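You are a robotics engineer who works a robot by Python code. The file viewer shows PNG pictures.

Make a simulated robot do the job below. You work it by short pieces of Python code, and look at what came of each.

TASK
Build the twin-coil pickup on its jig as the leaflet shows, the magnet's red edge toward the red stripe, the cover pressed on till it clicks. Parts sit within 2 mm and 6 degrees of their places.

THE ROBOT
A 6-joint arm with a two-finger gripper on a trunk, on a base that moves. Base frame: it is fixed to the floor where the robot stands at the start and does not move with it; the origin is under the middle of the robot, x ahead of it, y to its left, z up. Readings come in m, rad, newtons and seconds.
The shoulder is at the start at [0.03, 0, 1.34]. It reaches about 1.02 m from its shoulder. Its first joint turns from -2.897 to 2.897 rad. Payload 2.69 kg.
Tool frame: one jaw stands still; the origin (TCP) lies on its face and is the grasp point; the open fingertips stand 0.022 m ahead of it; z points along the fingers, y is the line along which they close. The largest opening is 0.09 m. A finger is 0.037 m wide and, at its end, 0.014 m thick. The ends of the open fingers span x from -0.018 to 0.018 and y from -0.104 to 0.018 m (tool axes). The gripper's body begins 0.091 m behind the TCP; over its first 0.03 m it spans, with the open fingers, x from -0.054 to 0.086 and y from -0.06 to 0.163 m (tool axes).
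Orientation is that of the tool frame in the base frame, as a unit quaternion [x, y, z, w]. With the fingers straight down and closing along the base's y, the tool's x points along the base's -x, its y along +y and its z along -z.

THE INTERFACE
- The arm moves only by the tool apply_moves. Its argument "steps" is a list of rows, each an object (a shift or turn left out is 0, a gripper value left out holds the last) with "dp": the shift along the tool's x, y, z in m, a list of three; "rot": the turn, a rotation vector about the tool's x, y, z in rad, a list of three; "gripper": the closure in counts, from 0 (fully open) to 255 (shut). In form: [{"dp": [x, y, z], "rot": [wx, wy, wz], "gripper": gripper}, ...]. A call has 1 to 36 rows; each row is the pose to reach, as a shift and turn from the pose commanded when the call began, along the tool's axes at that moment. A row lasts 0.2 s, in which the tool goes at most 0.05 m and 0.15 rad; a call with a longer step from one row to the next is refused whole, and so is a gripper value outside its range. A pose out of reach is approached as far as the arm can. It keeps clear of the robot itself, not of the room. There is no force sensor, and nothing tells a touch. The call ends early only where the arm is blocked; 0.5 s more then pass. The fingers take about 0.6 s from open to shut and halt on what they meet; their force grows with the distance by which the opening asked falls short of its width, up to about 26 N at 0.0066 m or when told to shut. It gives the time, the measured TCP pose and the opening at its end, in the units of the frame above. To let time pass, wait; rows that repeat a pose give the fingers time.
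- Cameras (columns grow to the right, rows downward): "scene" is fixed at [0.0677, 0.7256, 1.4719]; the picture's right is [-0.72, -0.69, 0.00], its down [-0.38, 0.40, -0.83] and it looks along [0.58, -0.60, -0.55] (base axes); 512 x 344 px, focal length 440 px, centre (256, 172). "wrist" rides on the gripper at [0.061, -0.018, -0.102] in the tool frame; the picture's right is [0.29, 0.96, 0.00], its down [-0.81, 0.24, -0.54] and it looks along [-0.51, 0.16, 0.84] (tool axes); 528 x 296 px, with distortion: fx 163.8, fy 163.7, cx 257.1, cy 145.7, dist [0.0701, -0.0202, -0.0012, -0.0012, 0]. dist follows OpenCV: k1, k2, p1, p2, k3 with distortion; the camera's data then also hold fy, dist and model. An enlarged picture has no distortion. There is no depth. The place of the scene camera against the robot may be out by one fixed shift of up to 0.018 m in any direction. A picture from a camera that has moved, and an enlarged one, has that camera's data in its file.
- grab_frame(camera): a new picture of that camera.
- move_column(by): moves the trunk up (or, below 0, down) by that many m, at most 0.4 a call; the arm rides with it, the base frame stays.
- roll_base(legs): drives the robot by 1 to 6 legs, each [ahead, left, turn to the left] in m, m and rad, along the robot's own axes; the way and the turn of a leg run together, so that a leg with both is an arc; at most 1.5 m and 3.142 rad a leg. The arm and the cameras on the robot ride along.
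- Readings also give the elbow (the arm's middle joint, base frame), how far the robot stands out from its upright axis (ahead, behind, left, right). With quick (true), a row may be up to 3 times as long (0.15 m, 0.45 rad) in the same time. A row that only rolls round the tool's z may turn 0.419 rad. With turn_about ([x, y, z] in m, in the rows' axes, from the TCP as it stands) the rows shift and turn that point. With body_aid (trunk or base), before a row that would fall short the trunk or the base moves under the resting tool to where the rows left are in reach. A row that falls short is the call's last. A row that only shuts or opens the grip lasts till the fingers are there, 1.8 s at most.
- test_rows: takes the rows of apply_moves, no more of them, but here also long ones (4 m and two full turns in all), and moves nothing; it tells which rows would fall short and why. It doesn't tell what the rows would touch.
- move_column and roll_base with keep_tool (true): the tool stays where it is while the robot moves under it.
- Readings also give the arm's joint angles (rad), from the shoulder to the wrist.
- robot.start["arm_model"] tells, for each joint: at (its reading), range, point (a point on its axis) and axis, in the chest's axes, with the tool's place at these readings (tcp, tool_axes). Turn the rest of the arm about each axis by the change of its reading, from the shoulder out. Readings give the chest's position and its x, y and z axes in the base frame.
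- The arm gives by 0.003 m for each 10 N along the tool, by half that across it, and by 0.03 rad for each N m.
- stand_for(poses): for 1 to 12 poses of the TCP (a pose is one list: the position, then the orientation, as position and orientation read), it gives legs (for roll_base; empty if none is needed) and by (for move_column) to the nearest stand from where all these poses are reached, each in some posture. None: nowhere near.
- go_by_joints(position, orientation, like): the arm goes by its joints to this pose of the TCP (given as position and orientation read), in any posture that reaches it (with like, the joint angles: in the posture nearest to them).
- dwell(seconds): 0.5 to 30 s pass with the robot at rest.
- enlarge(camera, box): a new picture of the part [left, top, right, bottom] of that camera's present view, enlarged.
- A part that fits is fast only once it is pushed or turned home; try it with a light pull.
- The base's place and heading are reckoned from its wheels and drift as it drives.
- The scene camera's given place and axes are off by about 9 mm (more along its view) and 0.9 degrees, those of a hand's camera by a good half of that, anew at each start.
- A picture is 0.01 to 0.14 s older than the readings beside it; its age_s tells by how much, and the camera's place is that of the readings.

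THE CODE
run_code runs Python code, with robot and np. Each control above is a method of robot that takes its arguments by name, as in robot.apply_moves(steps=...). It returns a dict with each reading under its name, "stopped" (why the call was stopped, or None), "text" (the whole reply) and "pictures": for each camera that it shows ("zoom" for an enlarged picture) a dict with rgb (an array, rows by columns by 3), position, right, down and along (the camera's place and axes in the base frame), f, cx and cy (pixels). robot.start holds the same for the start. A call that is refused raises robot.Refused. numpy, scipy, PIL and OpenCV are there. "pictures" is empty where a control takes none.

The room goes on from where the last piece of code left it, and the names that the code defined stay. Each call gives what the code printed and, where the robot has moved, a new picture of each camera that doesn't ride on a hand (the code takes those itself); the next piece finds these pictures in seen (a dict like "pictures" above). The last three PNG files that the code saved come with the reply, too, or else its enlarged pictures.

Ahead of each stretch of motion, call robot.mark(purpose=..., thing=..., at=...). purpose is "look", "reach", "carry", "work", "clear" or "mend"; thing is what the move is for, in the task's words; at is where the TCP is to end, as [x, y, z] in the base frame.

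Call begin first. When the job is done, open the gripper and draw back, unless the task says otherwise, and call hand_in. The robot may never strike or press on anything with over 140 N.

Request:
begin()

```text
The code runs in /workdir/runs/start0.
time: 0.0
position: [0.4584, -0.1678, 1.2152]
orientation: [0.001, 1.0, 0.001, -0.001]
gripper_width: 0.0901
joint angles: [0.375, 0.351, 0.0, 2.058, 0.0, 0.733, -0.375]
elbow: [0.1935, -0.0625, 1.7066]
trunk travel left (down, up): [-0.408, 0.132]
robot x, y, heading: [-0.0015, 0.0031, -0.002]
stands out: [0.528, 0.27, 0.27, 0.275]
chest position: [0.0034, -0.0005, 1.3392]
chest axes: [[1.0, 0.0, -0.0025], [0.0, 1.0, 0.0008], [0.0025, -0.0008, 1.0]]
at 0 s; pictures: scene
```

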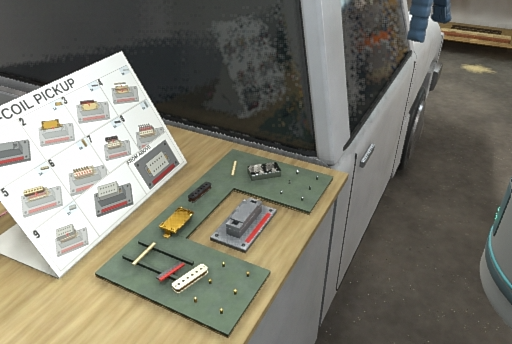

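```python
import json
from PIL import Image
print({k:v for k,v in robot.start.items() if k!='pictures'})
for k,v in robot.start['pictures'].items():
    print(k,{a:b for a,b in v.items() if a!='rgb'})
def zoom(cam,box,name):
    r=robot.enlarge(camera=cam,box=box)
    p=r['pictures']['zoom']
    Image.fromarray(p['rgb']).save(name)
    print(p['rgb'].shape,{a:b for a,b in p.items() if a!='rgb'})
    return p
z1=zoom('scene',[0,40,200,290],'a.png')
z2=zoom('scene',[80,140,350,344],'b.png')
r=robot.grab_frame(camera='wrist')
Image.fromarray(r['pictures']['wrist']['rgb']).save('c.png')
print({a:b for a,b in r['pictures']['wrist'].items() if a!='rgb'})
```

```text
{'stopped': None, 'text': 'time: 0.0\nposition: [0.4584, -0.1678, 1.2152]\norientation: [0.001, 1.0, 0.001, -0.001]\ngripper_width: 0.0901\njoint angles: [0.375, 0.351, 0.0, 2.058, 0.0, 0.733, -0.375]\nelbow: [0.1935, -0.0625, 1.7066]\ntrunk travel left (down, up): [-0.408, 0.132]\nrobot x, y, heading: [-0.0015, 0.0031, -0.002]\nstands out: [0.528, 0.27, 0.27, 0.275]\nchest position: [0.0034, -0.0005, 1.3392]\nchest axes: [[1.0, 0.0, -0.0025], [0.0, 1.0, 0.0008], [0.0025, -0.0008, 1.0]]', 'time': 0.0, 'position': [0.4584, -0.1678, 1.2152], 'orientation': [0.001, 1.0, 0.001, -0.001], 'gripper_width': 0.0901, 'joint angles': [0.375, 0.351, 0.0, 2.058, 0.0, 0.733, -0.375], 'elbow': [0.1935, -0.0625, 1.7066], 'trunk travel left (down, up)': [-0.408, 0.132], 'robot x, y, heading': [-0.0015, 0.0031, -0.002], 'stands out': [0.528, 0.27, 0.27, 0.275], 'chest position': [0.0034, -0.0005, 1.3392], 'chest axes': [[1.0, 0.0, -0.0025], [0.0, 1.0, 0.0008], [0.0025, -0.0008, 1.0]], 'arm_model': {'at': [0.37472, 0.35081, 0.0, 2.05705, 0.0007, 0.73234, -0.37542], 'range': [[-2.86234, 2.86234], [-1.46608, 2.05949], [0.0, 0.0], [0.03491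, 2.56563], [-2.86234, 2.86234], [-2.00713, 2.00713], [-3.00197, 3.00197]], 'point': [[0.0271, 0.001, -0.1724], [0.0267, 0.0011, 0.0007], [0.0653, -0.0141, 0.1151], [0.1901, -0.0632, 0.3685], [0.2922, -0.1034, 0.3063], [0.4513, -0.1659, 0.1176], [0.4516, -0.166, 0.0476]], 'axis': [[0.0025, -0.0008, -1.0], [0.3661, 0.9306, 0.0001], [0.0, 0.0, 0.0], [0.3661, 0.9306, 0.0001], [0.6249, -0.2457, -0.741], [0.3666, 0.9304, 0.0006], [0.0038, -0.0009, -1.0]], 'slides': [False, False, False, False, False, False, False], 'tcp': [0.4522, -0.1661, -0.1204], 'tool_axes': [[-1.0, 0.0, -0.0038], [0.0, 1.0, -0.0009], [0.0038, -0.0009, -1.0]]}}
scene {'position': array([0.0677, 0.7256, 1.4719]), 'right': array([-0.7236, -0.6903,  0.    ]), 'down': array([-0.3811,  0.3995, -0.8338]), 'along': array([ 0.5755, -0.6033, -0.5521]), 'f': 440.5, 'cx': 256.0, 'cy': 172.0, 'age_s': 0.133}
wrist {'position': array([ 0.3956, -0.1868,  1.318 ]), 'right': array([-0.2885,  0.9575, -0.001 ]), 'down': array([0.8085, 0.2441, 0.5355]), 'along': array([ 0.5129,  0.1536, -0.8445]), 'f': 163.8, 'cx': 257.1, 'cy': 145.7, 'fy': 163.7, 'dist': array([ 0.0701, -0.0202, -0.0012, -0.0012,  0.    ]), 'model': 'radial', 'age_s': 0.121}
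(344, 512, 3) {'position': array([0.0677, 0.7256, 1.4719]), 'right': array([-0.7236, -0.6903,  0.    ]), 'down': array([-0.3811,  0.3995, -0.8338]), 'along': array([ 0.5755, -0.6033, -0.5521]), 'f': 606.2, 'cx': 352.3, 'cy': 181.6, 'age_s': 0.133}
(344, 512, 3) {'position': array([0.0677, 0.7256, 1.4719]), 'right': array([-0.7236, -0.6903,  0.    ]), 'down': array([-0.3811,  0.3995, -0.8338]), 'along': array([ 0.5755, -0.6033, -0.5521]), 'f': 742.8, 'cx': 325.1, 'cy': 54.0, 'age_s': 0.133}
{'position': array([ 0.3956, -0.1868,  1.318 ]), 'right': array([-0.2885,  0.9575, -0.001 ]), 'down': array([0.8085, 0.2441, 0.5355]), 'along': array([ 0.5129,  0.1536, -0.8445]), 'f': 163.8, 'cx': 257.1, 'cy': 145.7, 'fy': 163.7, 'dist': array([ 0.0701, -0.0202, -0.0012, -0.0012,  0.    ]), 'model': 'radial', 'age_s': 0.121}
at 0 s; pictures: a.png, b.png, c.png
```

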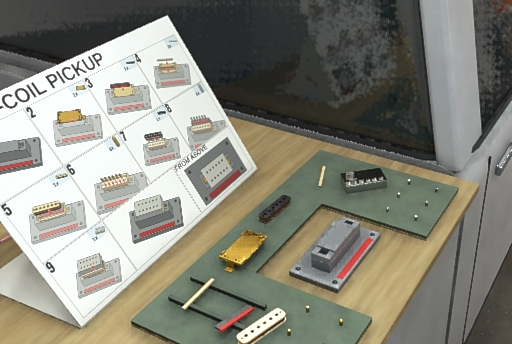

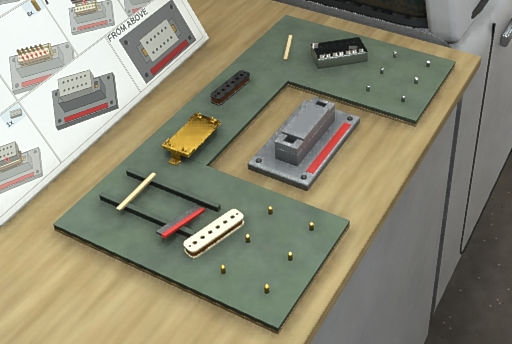

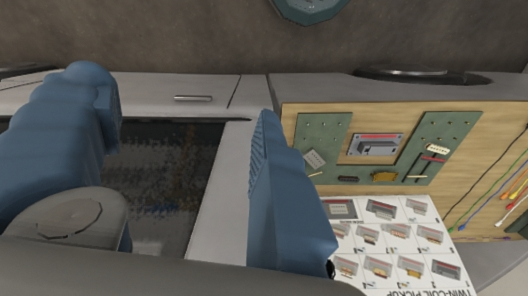

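```python
def zoom(cam,box,name,s=2):
    r=robot.enlarge(camera=cam,box=box)
    p=r['pictures']['zoom']
    im=Image.fromarray(p['rgb']); im=im.resize((im.width*s,im.height*s),Image.LANCZOS); im.save(name)
    return p
z=zoom('scene',[0,100,90,165],'a.png')
z=zoom('scene',[65,70,155,135],'b.png')
z=zoom('scene',[0,160,110,230],'c.png')
```

```text
at 0 s; pictures: a.png, b.png, c.png
```

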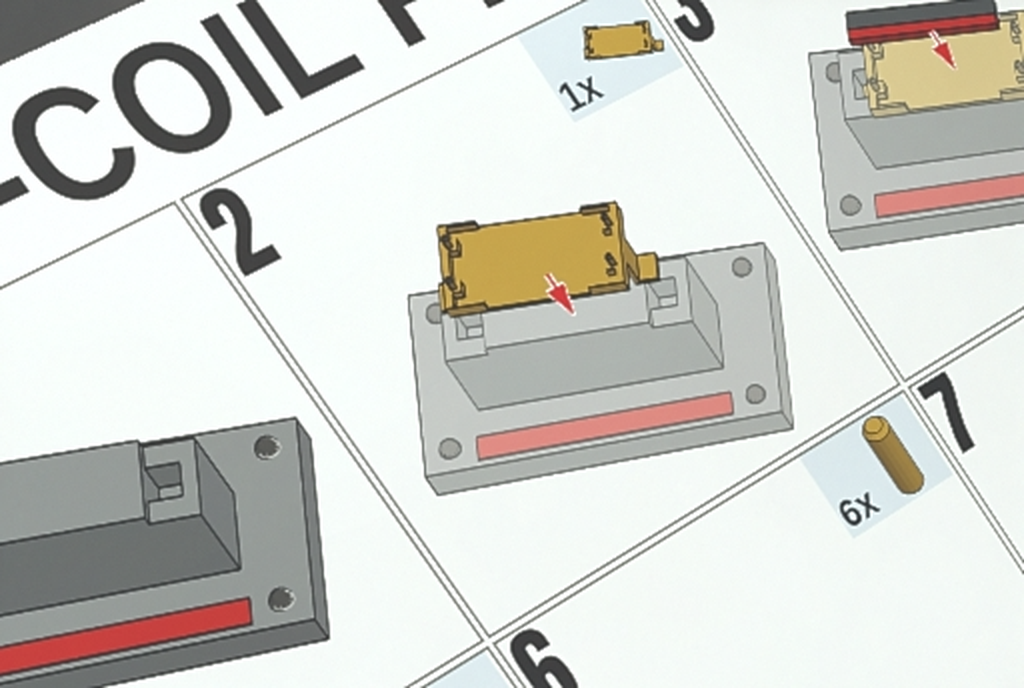

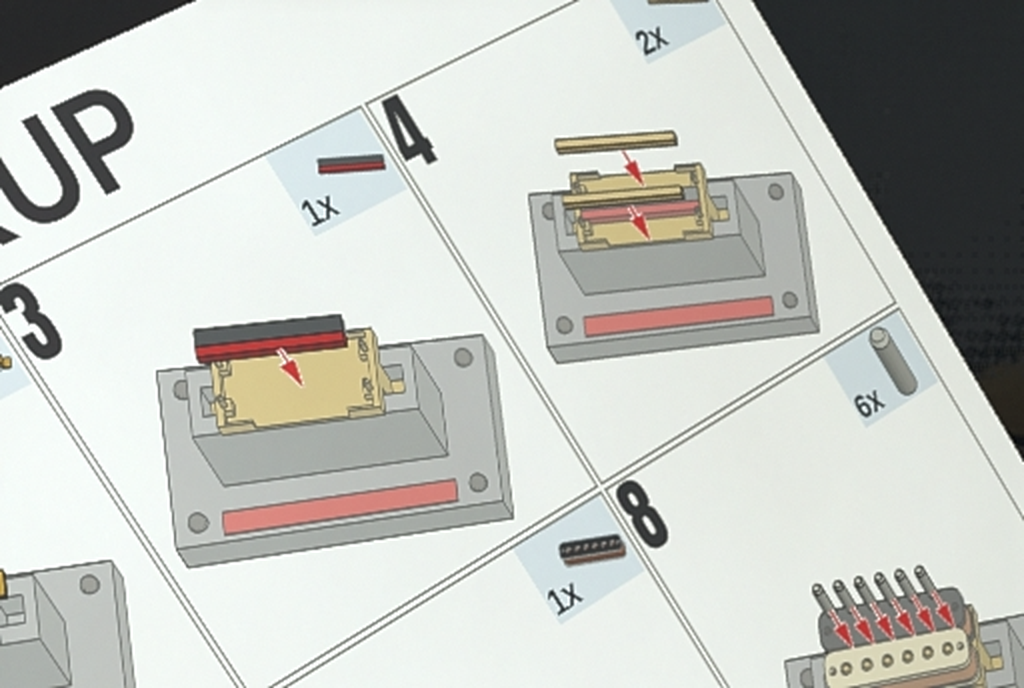

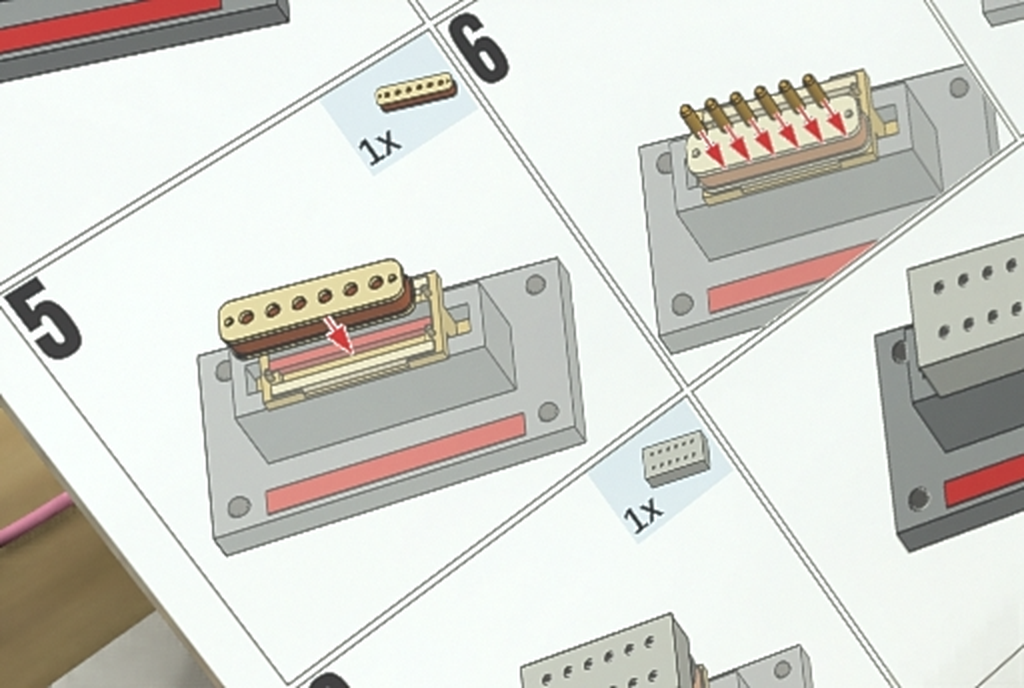

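```python
z=zoom('scene',[90,110,180,172],'a.png')
z=zoom('scene',[85,140,190,220],'b.png')
z=zoom('scene',[30,205,120,265],'c.png')
```

```text
at 0 s; pictures: a.png, b.png, c.png
```

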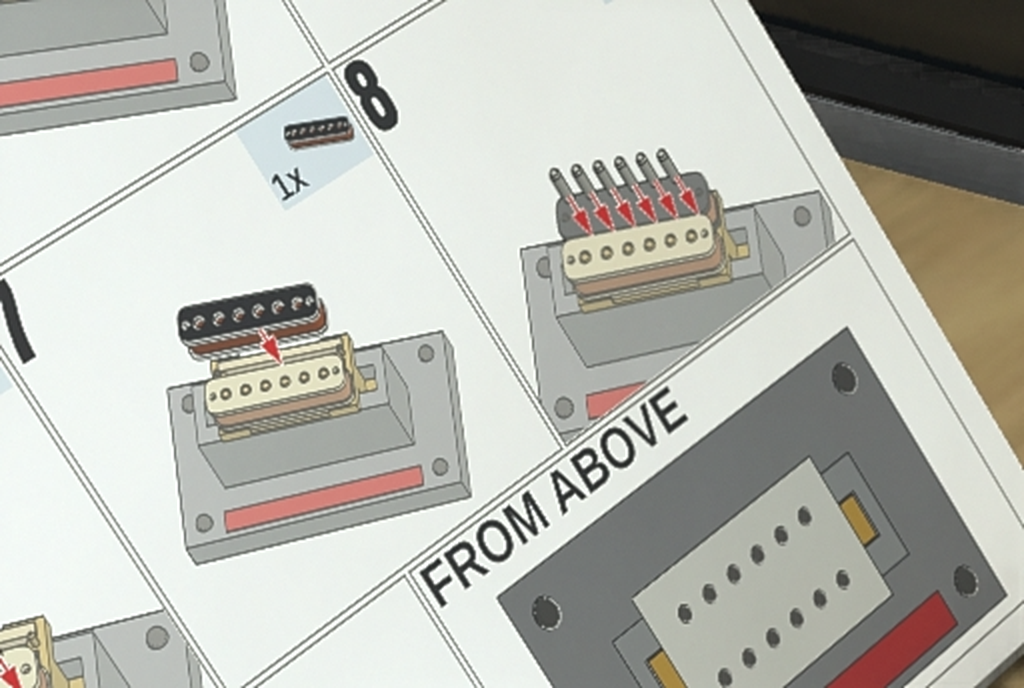

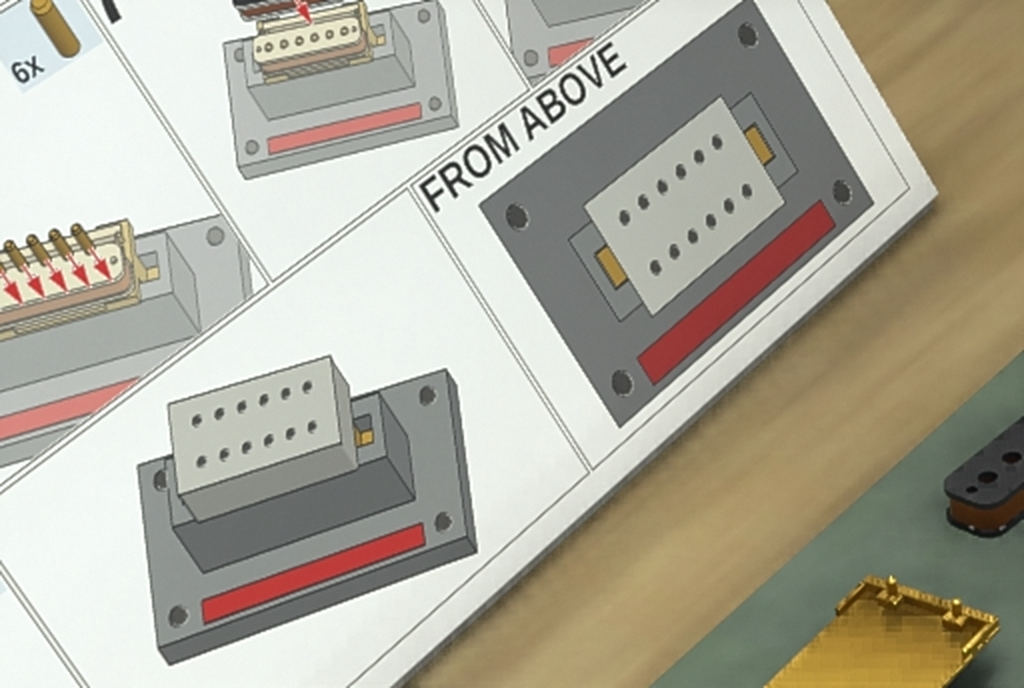

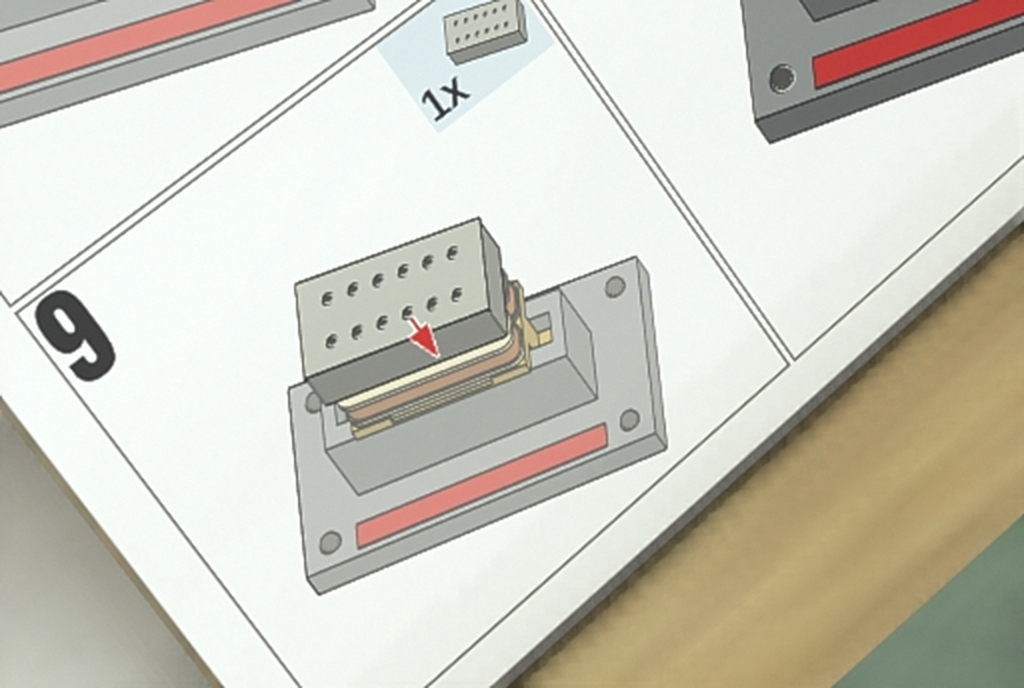

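```python
z=zoom('scene',[200,188,290,256],'a.png')
z=zoom('scene',[140,178,230,246],'b.png')
z=zoom('scene',[115,232,215,300],'c.png')
```

```text
at 0 s; pictures: a.png, b.png, c.png
```

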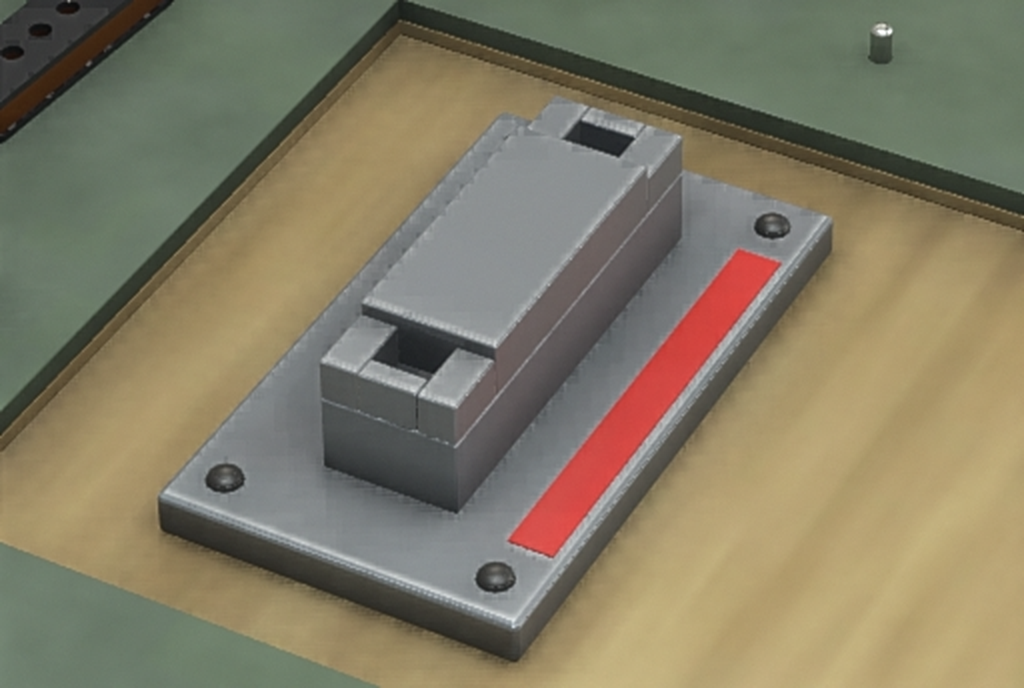

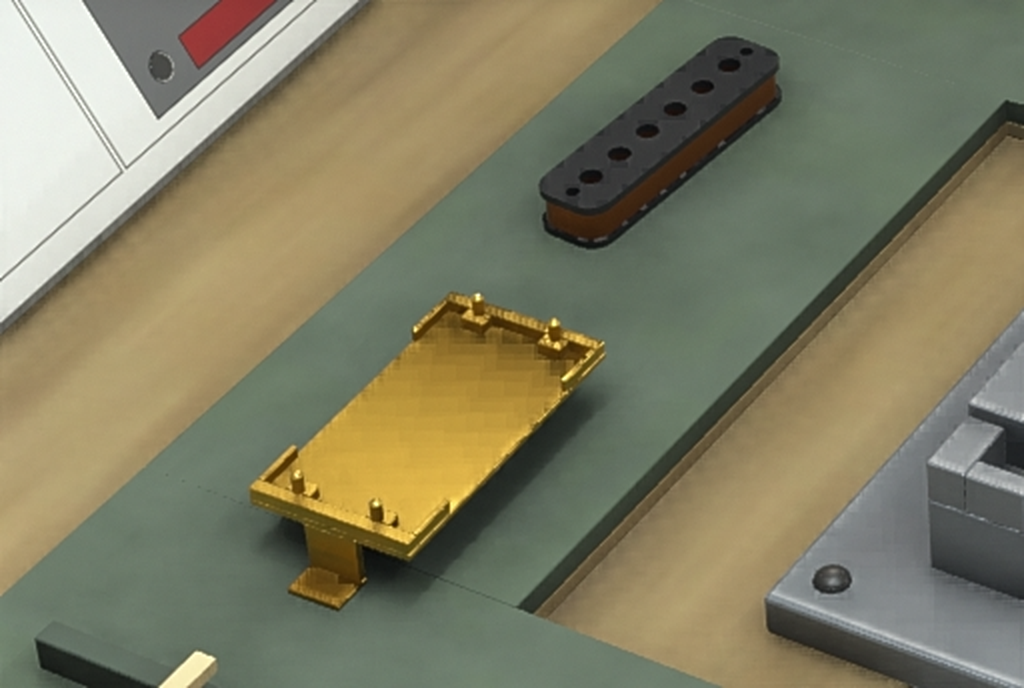

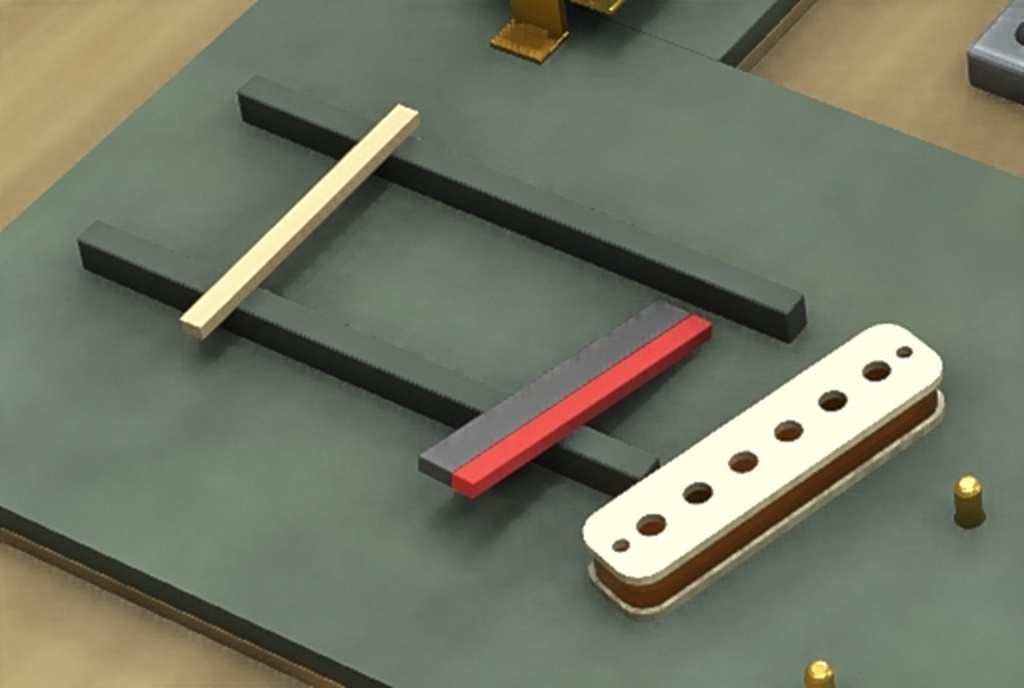

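```python
z=zoom('scene',[222,145,312,205],'a.png')
z=zoom('scene',[175,255,265,320],'b.png')
z=zoom('scene',[265,155,345,210],'c.png')
```

```text
at 0 s; pictures: a.png, b.png, c.png
```

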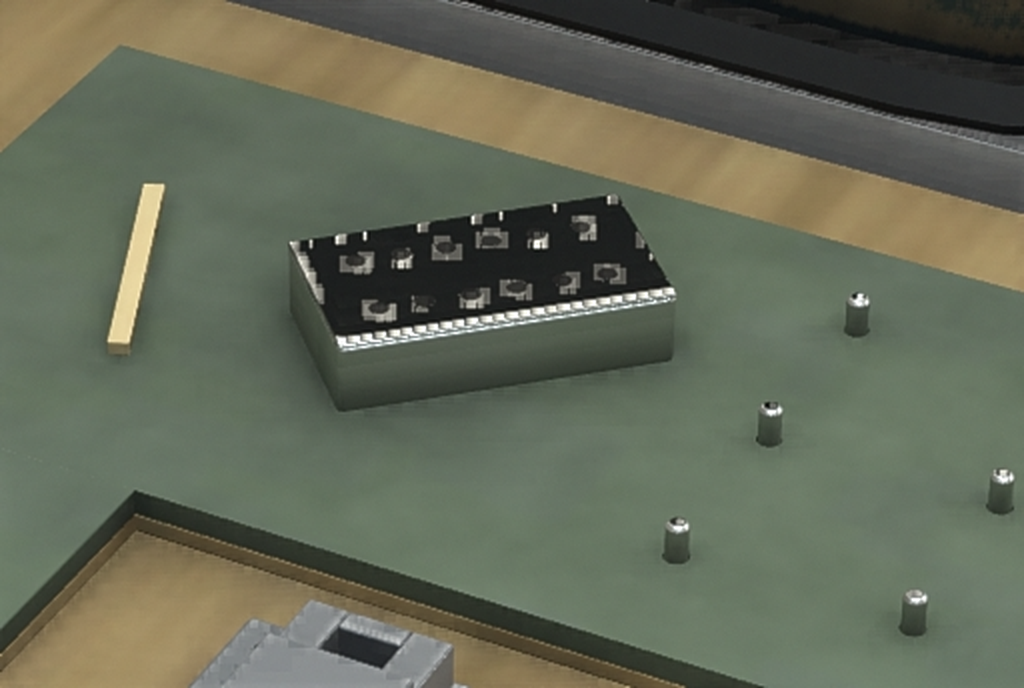

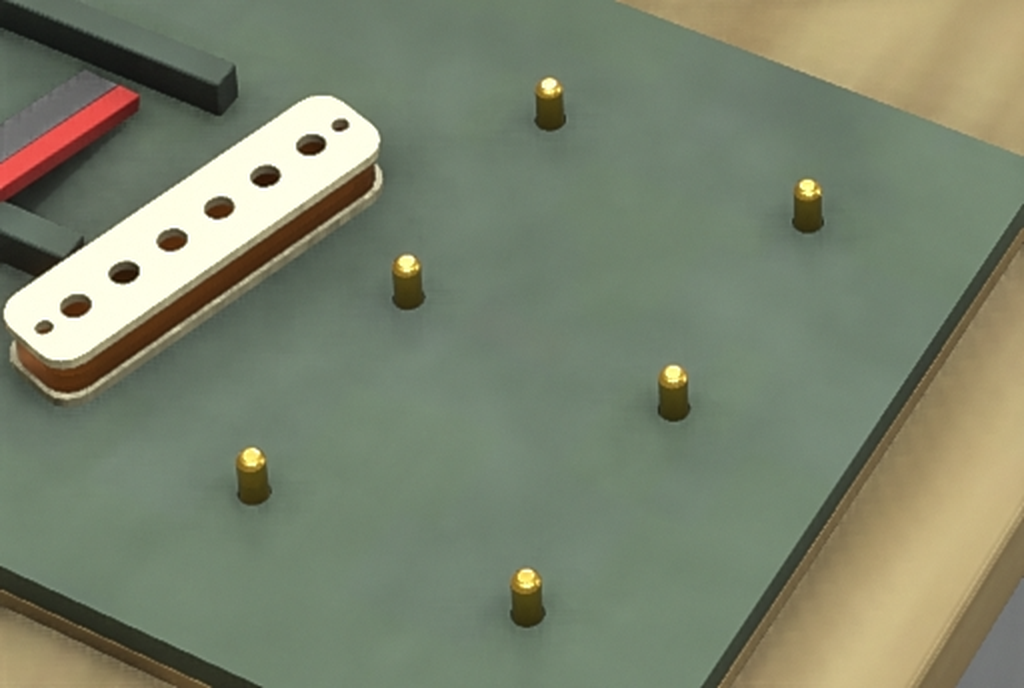

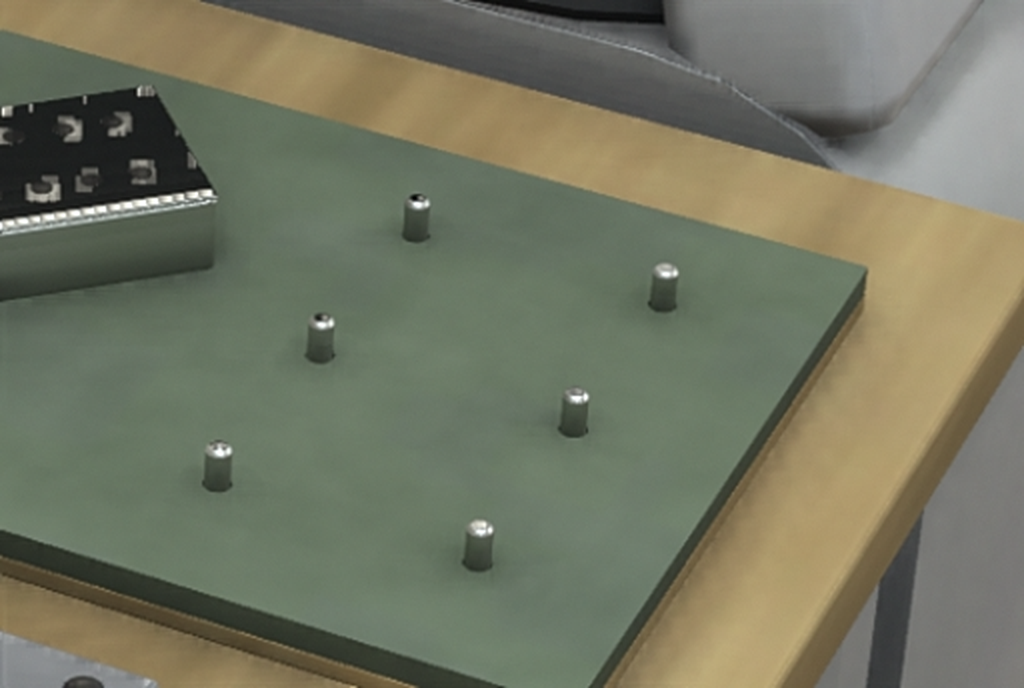

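```python
w1=zoom('wrist',[285,100,485,212],'a.png')
w2=zoom('wrist',[330,120,430,176],'b.png')
w3=zoom('wrist',[0,0,528,296],'c.png')
for w in (w1,w2,w3): print(w['rgb'].shape,{a:b for a,b in w.items() if a!='rgb'})
```

```text
(296, 528, 3) {'position': array([ 0.3956, -0.1868,  1.318 ]), 'right': array([-0.2885,  0.9575, -0.001 ]), 'down': array([0.8085, 0.2441, 0.5355]), 'along': array([ 0.5129,  0.1536, -0.8445]), 'f': 436.8, 'cx': -60.9, 'cy': 121.0, 'age_s': 0.121}
(296, 528, 3) {'position': array([ 0.3956, -0.1868,  1.318 ]), 'right': array([-0.2885,  0.9575, -0.001 ]), 'down': array([0.8085, 0.2441, 0.5355]), 'along': array([ 0.5129,  0.1536, -0.8445]), 'f': 877.7, 'cx': -371.5, 'cy': 135.4, 'age_s': 0.121}
(296, 528, 3) {'position': array([ 0.3956, -0.1868,  1.318 ]), 'right': array([-0.2885,  0.9575, -0.001 ]), 'down': array([0.8085, 0.2441, 0.5355]), 'along': array([ 0.5129,  0.1536, -0.8445]), 'f': 159.0, 'cx': 247.9, 'cy': 142.7, 'age_s': 0.121}
at 0 s; pictures: a.png, b.png, c.png
```

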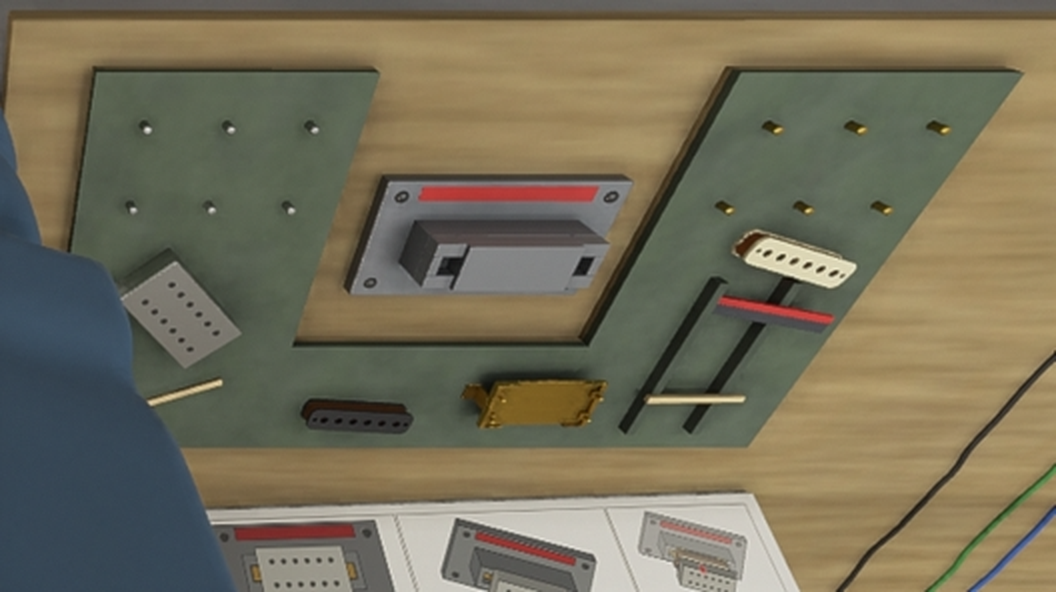

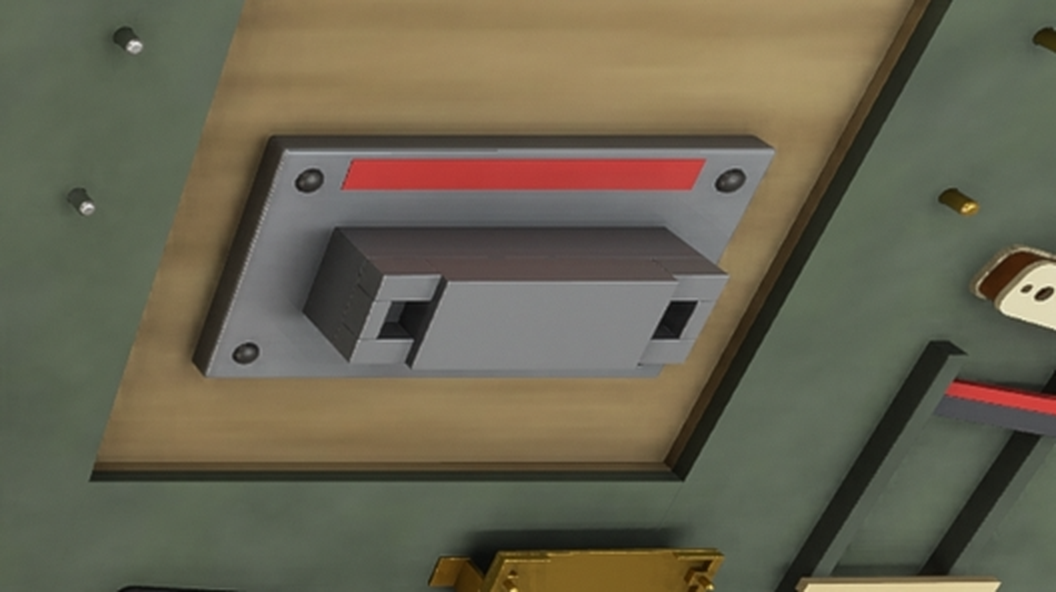

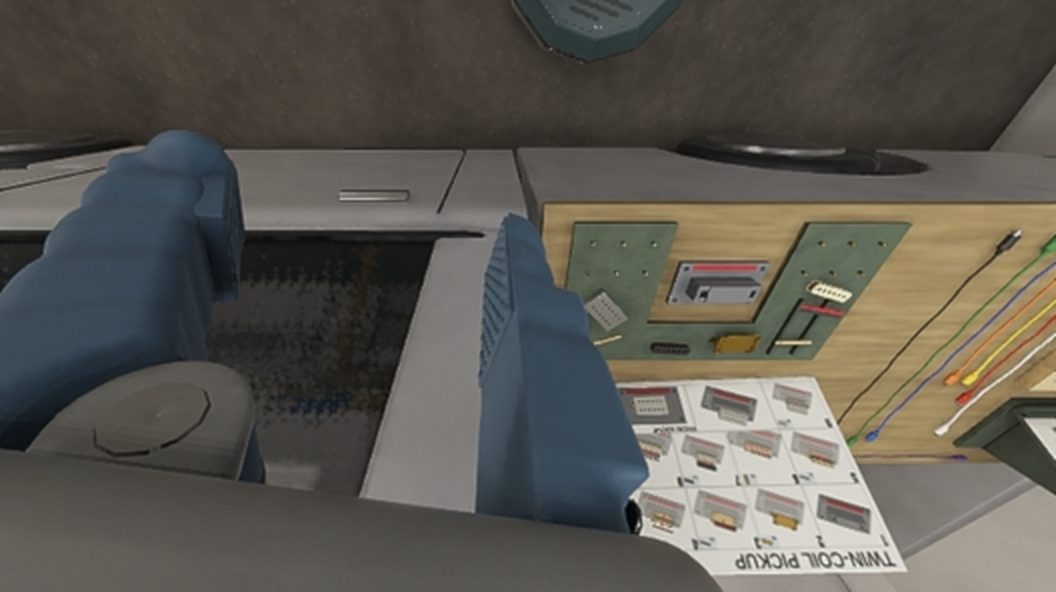

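```python
from scipy.spatial.transform import Rotation as Rot
from scipy.optimize import least_squares
import cv2
np.set_printoptions(precision=4,suppress=True,linewidth=150)
def ray0(p,U,V,s=2):
    d=p['along']+p['right']*(U/s-p['cx'])/p['f']+p['down']*(V/s-p['cy'])/p['f']
    return np.array(p['position']),d/np.linalg.norm(d)
def tri(rays):
    A=np.zeros((3,3));b=np.zeros(3)
    for o,d in rays:
        M=np.eye(3)-np.outer(d,d);A+=M;b+=M@o
    X=np.linalg.solve(A,b)
    return X,[np.linalg.norm(np.cross(X-o,d)) for o,d in rays]
sj=zoom('scene',[200,188,290,256],'/tmp/x.png')
sb=zoom('scene',[175,255,265,320],'/tmp/x.png')
ss=zoom('scene',[265,155,345,210],'/tmp/x.png')
sp=zoom('scene',[140,178,230,246],'/tmp/x.png')
sm=zoom('scene',[115,232,215,300],'/tmp/x.png')
sc=zoom('scene',[222,145,312,205],'/tmp/x.png')
for n,a,b in [('scr1',(495,577),(731,181)),('scr2',(772,225),(309,181)),('st1',(553,557),(706,159)),('st2',(510,542),(697,189)),('st3',(780,263),(352,160)),('st4',(739,250),(343,189)),
  ('top1',(497,345),(677,281)),('top2',(645,167),(447,281)),('top3',(363,302),(637,367))]:
    print(n,*tri([ray0(sj,*a),ray0(w2,*b)]))
for n,a,b in [('b1',(807,186),(777,129)),('b2',(673,372),(860,129)),('b3',(526,577),(944,129)),('b4',(549,85),(729,209)),('b5',(407,262),(808,209)),('b6',(252,455),(887,209))]:
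    print(n,*tri([ray0(sb,*a),ray0(w1,*b)]))
for n,a,b in [('s1',(665,269),(147,129)),('s2',(575,394),(231,129)),('s3',(480,526),(314,129)),('s4',(417,199),(133,209)),('s5',(321,318),(212,209)),('s6',(218,446),(291,209))]:
    print(n,*tri([ray0(ss,*a),ray0(w1,*b)]))
print(json.dumps(robot.start['arm_model']))
```

```text
scr1 [0.5146 0.2864 0.8848] [np.float64(0.005357353579611742), np.float64(0.005357353579611765)]
scr2 [0.5486 0.1708 0.8853] [np.float64(0.0048184696744913), np.float64(0.004818469674491217)]
st1 [0.5108 0.2746 0.8846] [np.float64(0.005289550825024109), np.float64(0.005289550825023957)]
st2 [0.5192 0.278  0.8855] [np.float64(0.005115342431299687), np.float64(0.005115342431299945)]
st3 [0.5393 0.1786 0.8849] [np.float64(0.004774906989849953), np.float64(0.004774906989850152)]
st4 [0.5481 0.1817 0.8852] [np.float64(0.004800074365327792), np.float64(0.004800074365327787)]
top1 [0.5371 0.2629 0.9145] [np.float64(0.00534636535503464), np.float64(0.005346365355034563)]
top2 [0.5553 0.2025 0.9143] [np.float64(0.005167340445502724), np.float64(0.0051673404455024104)]
top3 [0.5646 0.2723 0.9148] [np.float64(0.005527276771045251), np.float64(0.005527276771045109)]
b1 [0.4534 0.3349 0.8908] [np.float64(0.006162607241039767), np.float64(0.0061626072410397624)]
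b2 [0.4407 0.3781 0.8905] [np.float64(0.006375326691083319), np.float64(0.006375326691083391)]
b3 [0.4278 0.4217 0.8904] [np.float64(0.006547897552006965), np.float64(0.006547897552006938)]
b4 [0.501  0.3495 0.8912] [np.float64(0.0063779586192610664), np.float64(0.006377958619260899)]
b5 [0.4882 0.3928 0.8911] [np.float64(0.006585781163211696), np.float64(0.006585781163211655)]
b6 [0.4755 0.436  0.891 ] [np.float64(0.006803971802628301), np.float64(0.006803971802628498)]
s1 [0.5487 0.0089 0.8929] [np.float64(0.004419061083402256), np.float64(0.004419061083402326)]
s2 [0.536  0.0522 0.8926] [np.float64(0.0046324596123042275), np.float64(0.0046324596123040514)]
s3 [0.5235 0.095  0.8923] [np.float64(0.004840862737626203), np.float64(0.004840862737626176)]
s4 [0.5963 0.0235 0.8933] [np.float64(0.004830861846118859), np.float64(0.004830861846118738)]
s5 [0.5837 0.0665 0.8931] [np.float64(0.005073224032630956), np.float64(0.0050732240326311125)]
s6 [0.5712 0.1096 0.8927] [np.float64(0.005296563981388942), np.float64(0.005296563981388941)]
{"at": [0.37472, 0.35081, 0.0, 2.05705, 0.0007, 0.73234, -0.37542], "range": [[-2.86234, 2.86234], [-1.46608, 2.05949], [0.0, 0.0], [0.03491, 2.56563], [-2.86234, 2.86234], [-2.00713, 2.00713], [-3.00197, 3.00197]], "point": [[0.0271, 0.001, -0.1724], [0.0267, 0.0011, 0.0007], [0.0653, -0.0141, 0.1151], [0.1901, -0.0632, 0.3685], [0.2922, -0.1034, 0.3063], [0.4513, -0.1659, 0.1176], [0.4516, -0.166, 0.0476]], "axis": [[0.0025, -0.0008, -1.0], [0.3661, 0.9306, 0.0001], [0.0, 0.0, 0.0], [0.3661, 0.9306, 0.0001], [0.6249, -0.2457, -0.741], [0.3666, 0.9304, 0.0006], [0.0038, -0.0009, -1.0]], "slides": [false, false, false, false, false, false, false], "tcp": [0.4522, -0.1661, -0.1204], "tool_axes": [[-1.0, 0.0, -0.0038], [0.0, 1.0, -0.0009], [0.0038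, -0.0009, -1.0]]}
at 0 s; pictures: x.png
```

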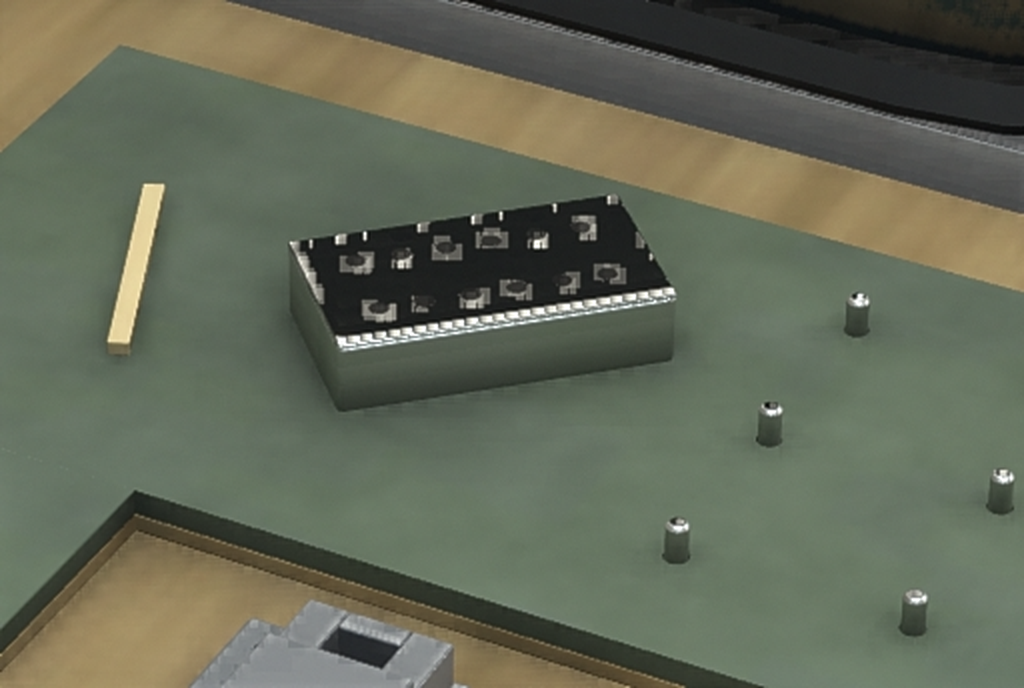

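```python
z=zoom('scene',[385,0,475,60],'a.png')
z=zoom('wrist',[190,95,370,196],'b.png')
z=zoom('wrist',[0,50,200,162],'c.png')
```

```text
at 0 s; pictures: a.png, b.png, c.png
```

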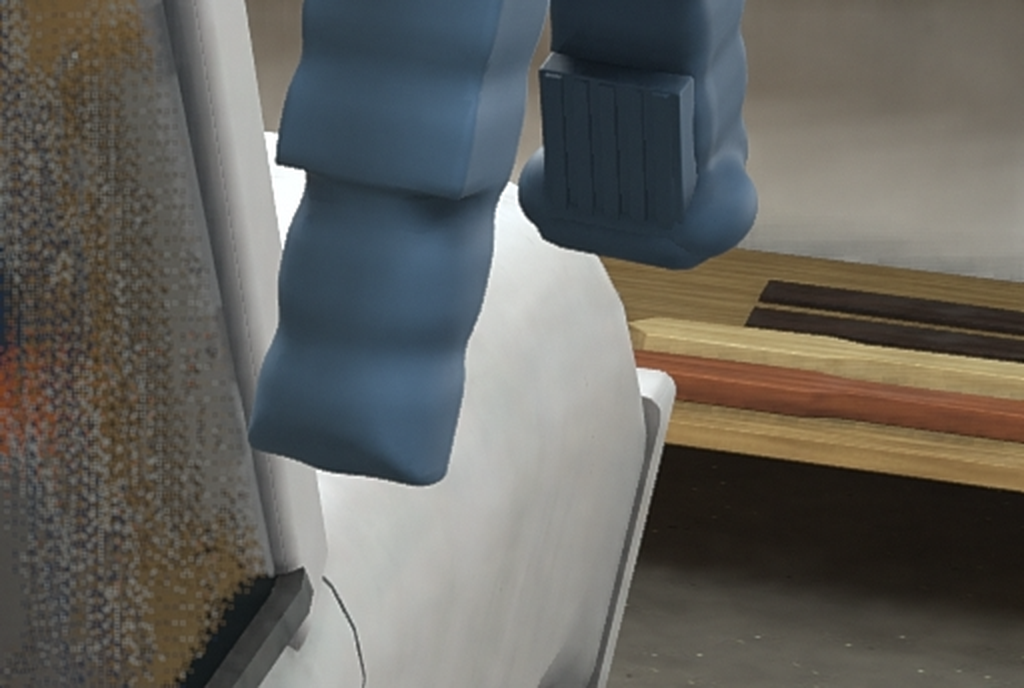

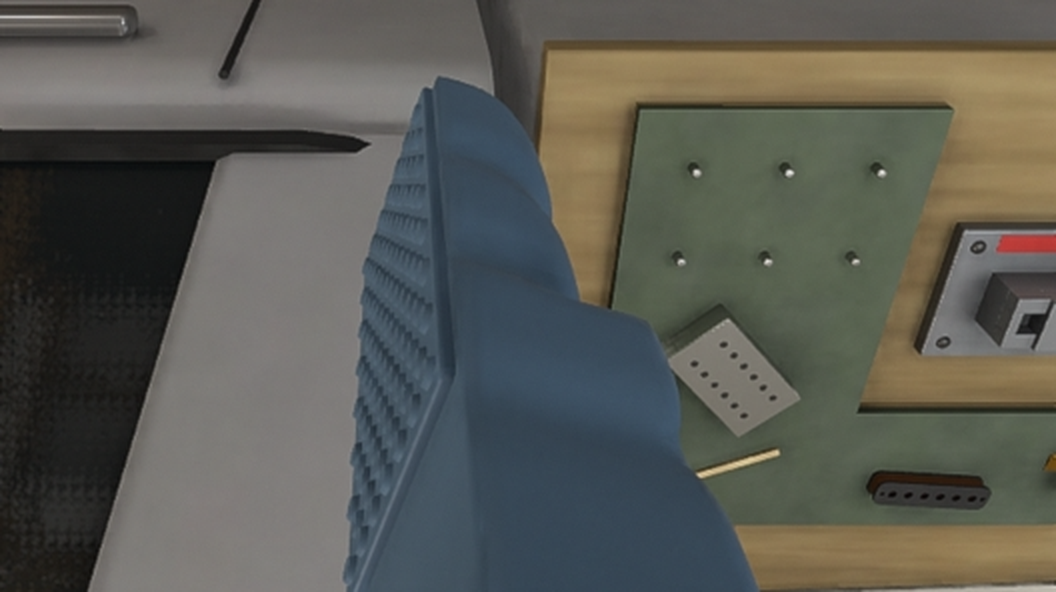

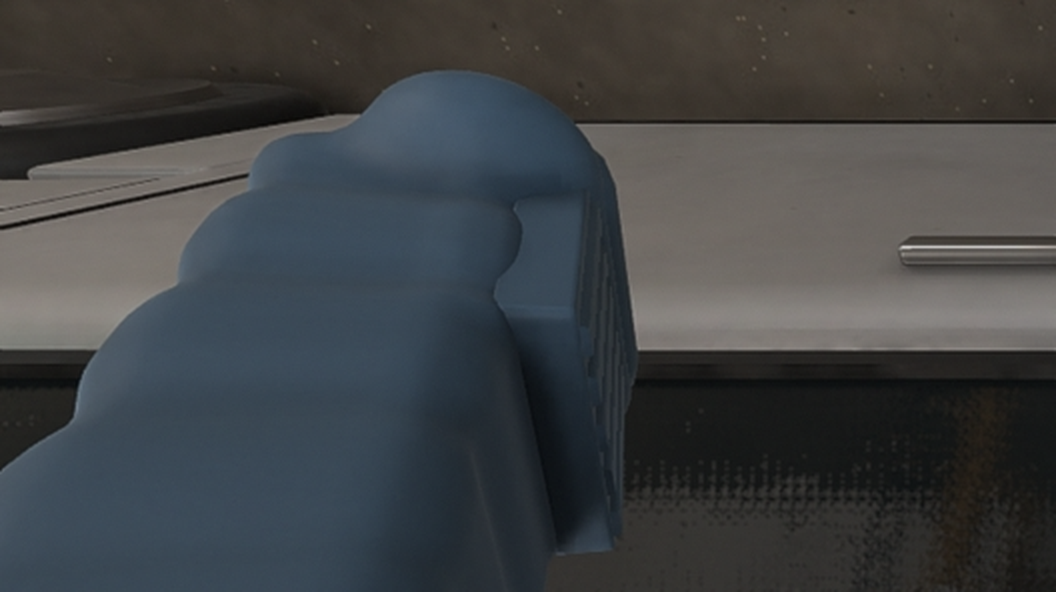

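```python
s0=robot.start['pictures']['scene']
def hit(o,d,z): return o+d*(z-o[2])/d[2]
for n,a,b in [('plate c1',(410,553),(607,381)),('plate c2',(605,345),(497,382)),('plate c3',(452,293),(479,428)),('plate c4',(251,488),(590,425))]:
    print(n,*tri([ray0(sp,*a),ray0(w1,*b)]))
for n,a,b in [('bb1',(572,191),(403,422)),('bb2',(746,51),(317,420))]:
    print(n,*tri([ray0(sp,*a),ray0(w1,*b)]))
# leaflet corners
for n,a,b in [('leaf bl',(58,279),(817,377)),('leaf tr',(122,51),None)]:
    if b: print(n,*tri([ray0(s0,*a,s=1),ray0(w3,*b)]))
print('leaf br',hit(*ray0(s0,186,162,s=1),0.876))
print('leaf 2',*tri([ray0(s0,22,121,s=1),ray0(w3,807,545)]))
print('leaf P',*tri([ray0(s0,72,82,s=1),ray0(w3,740,562)]))
J=np.array([0.551,0.237,0]);ang=np.radians(16.5);vv=np.array([np.cos(ang),np.sin(ang),0]);uu=np.array([-np.sin(ang),np.cos(ang),0])
for X in [tri([ray0(s0,58,279,s=1),ray0(w3,817,377)])[0],tri([ray0(s0,72,82,s=1),ray0(w3,740,562)])[0]]:
    print((X-J)@uu,(X-J)@vv,X[2])
import inspect
print([a for a in dir(robot) if not a.startswith('_')])
r=robot.grab_frame(camera='wrist');print({k:v for k,v in r.items() if k!='pictures'})
```

```text
plate c1 [0.6229 0.3652 0.8992] [np.float64(0.0059729107816884975), np.float64(0.005972910781688598)]
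plate c2 [0.6442 0.299  0.8994] [np.float64(0.0064020667165347964), np.float64(0.006402066716534918)]
plate c3 [0.6796 0.3111 0.9012] [np.float64(0.005580653485396955), np.float64(0.005580653485397096)]
plate c4 [0.656  0.3775 0.903 ] [np.float64(0.006396238905079844), np.float64(0.006396238905079713)]
bb1 [0.6945 0.2672 0.8951] [np.float64(0.006380378898450043), np.float64(0.006380378898449979)]
bb2 [0.7063 0.2083 0.8974] [np.float64(0.00515740787689771), np.float64(0.005157407876897812)]
leaf bl [0.6896 0.5727 0.8824] [np.float64(0.006564358289487986), np.float64(0.006564358289488062)]
leaf br [0.8491 0.1638 0.876 ]
leaf 2 [0.8705 0.499  1.104 ] [np.float64(0.0033516905125313577), np.float64(0.003351690512530994)]
leaf P [0.9068 0.3765 1.1298] [np.float64(0.0064037821342560275), np.float64(0.006403782134256366)]
0.28256987151401186 0.22821250825714243 0.8823559626189574
0.032697675928351884 0.3807291617700136 1.1298207731504464
['Refused', 'start']
{'stopped': None, 'text': 'taken', 'taken': ''}
at 0 s; pictures: none, as the robot has not moved
```

```python
import time, pickle, os
def mosaic(cam,box,k=6):
    W,H=(528,296) if cam=='wrist' else (512,344)
    tw,th=W/k,H/k
    l,t,rr,b=box
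    nx=max(1,int(np.ceil((rr-l-tw)/(tw*0.86)))+1);ny=max(1,int(np.ceil((b-t-th)/(th*0.86)))+1)
    tiles=[]
    for y in np.linspace(t,max(t,b-th),ny):
        for x in np.linspace(l,max(l,rr-tw),nx):
            x0=int(max(0,min(round(x),W-np.ceil(tw))));y0=int(max(0,min(round(y),H-np.ceil(th))))
            tiles.append(robot.enlarge(camera=cam,box=[x0,y0,x0+int(np.ceil(tw)),y0+int(np.ceil(th))])['pictures']['zoom'])
    F=(163.8 if cam=='wrist' else 440.5)*k
    xs=[(-p['cx']/p['f'],(W-p['cx'])/p['f']) for p in tiles];ys=[(-p['cy']/p['f'],(H-p['cy'])/p['f']) for p in tiles]
    CX=-np.floor(np.min(xs)*F);CY=-np.floor(np.min(ys)*F)
    w=int(np.max(xs)*F+CX)+1;h=int(np.max(ys)*F+CY)+1
    acc=np.zeros((h,w,3),np.float32);ws=np.zeros((h,w),np.float32)
    yy,xx=np.mgrid[:H,:W];wt=(np.minimum(np.minimum(xx+.5,W-xx-.5),np.minimum(yy+.5,H-yy-.5))**2).astype(np.float32)
    for p in tiles:
        s=F/p['f']
        M=np.array([[s,0,(0.5-p['cx'])*s+CX-0.5],[0,s,(0.5-p['cy'])*s+CY-0.5]])
        a=cv2.warpAffine(p['rgb'].astype(np.float32),M,(w,h),flags=cv2.INTER_CUBIC,borderMode=cv2.BORDER_REPLICATE);ww=cv2.warpAffine(wt,M,(w,h))
        acc+=a*ww[...,None];ws+=ww
    img=np.clip(acc/np.maximum(ws,1e-6)[...,None],0,255).astype(np.uint8)
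    p=tiles[0]
    return dict(rgb=img,f=F,cx=CX,cy=CY,position=p['position'],right=p['right'],down=p['down'],along=p['along'],cam=cam)
t=time.time()
V={}
V['w0']=mosaic('wrist',[250,95,490,205])
print(time.time()-t,V['w0']['rgb'].shape)
V['s0']=mosaic('scene',[85,140,345,344])
print(time.time()-t,V['s0']['rgb'].shape)
Image.fromarray(V['w0']['rgb']).save('a.png');Image.fromarray(V['s0']['rgb']).save('b.png')
print(os.getcwd())
```

```text
7.148949146270752 (662, 1389, 3)
17.60734224319458 (1225, 1569, 3)
/workdir/runs/start0
at 0 s; pictures: a.png, b.png
```

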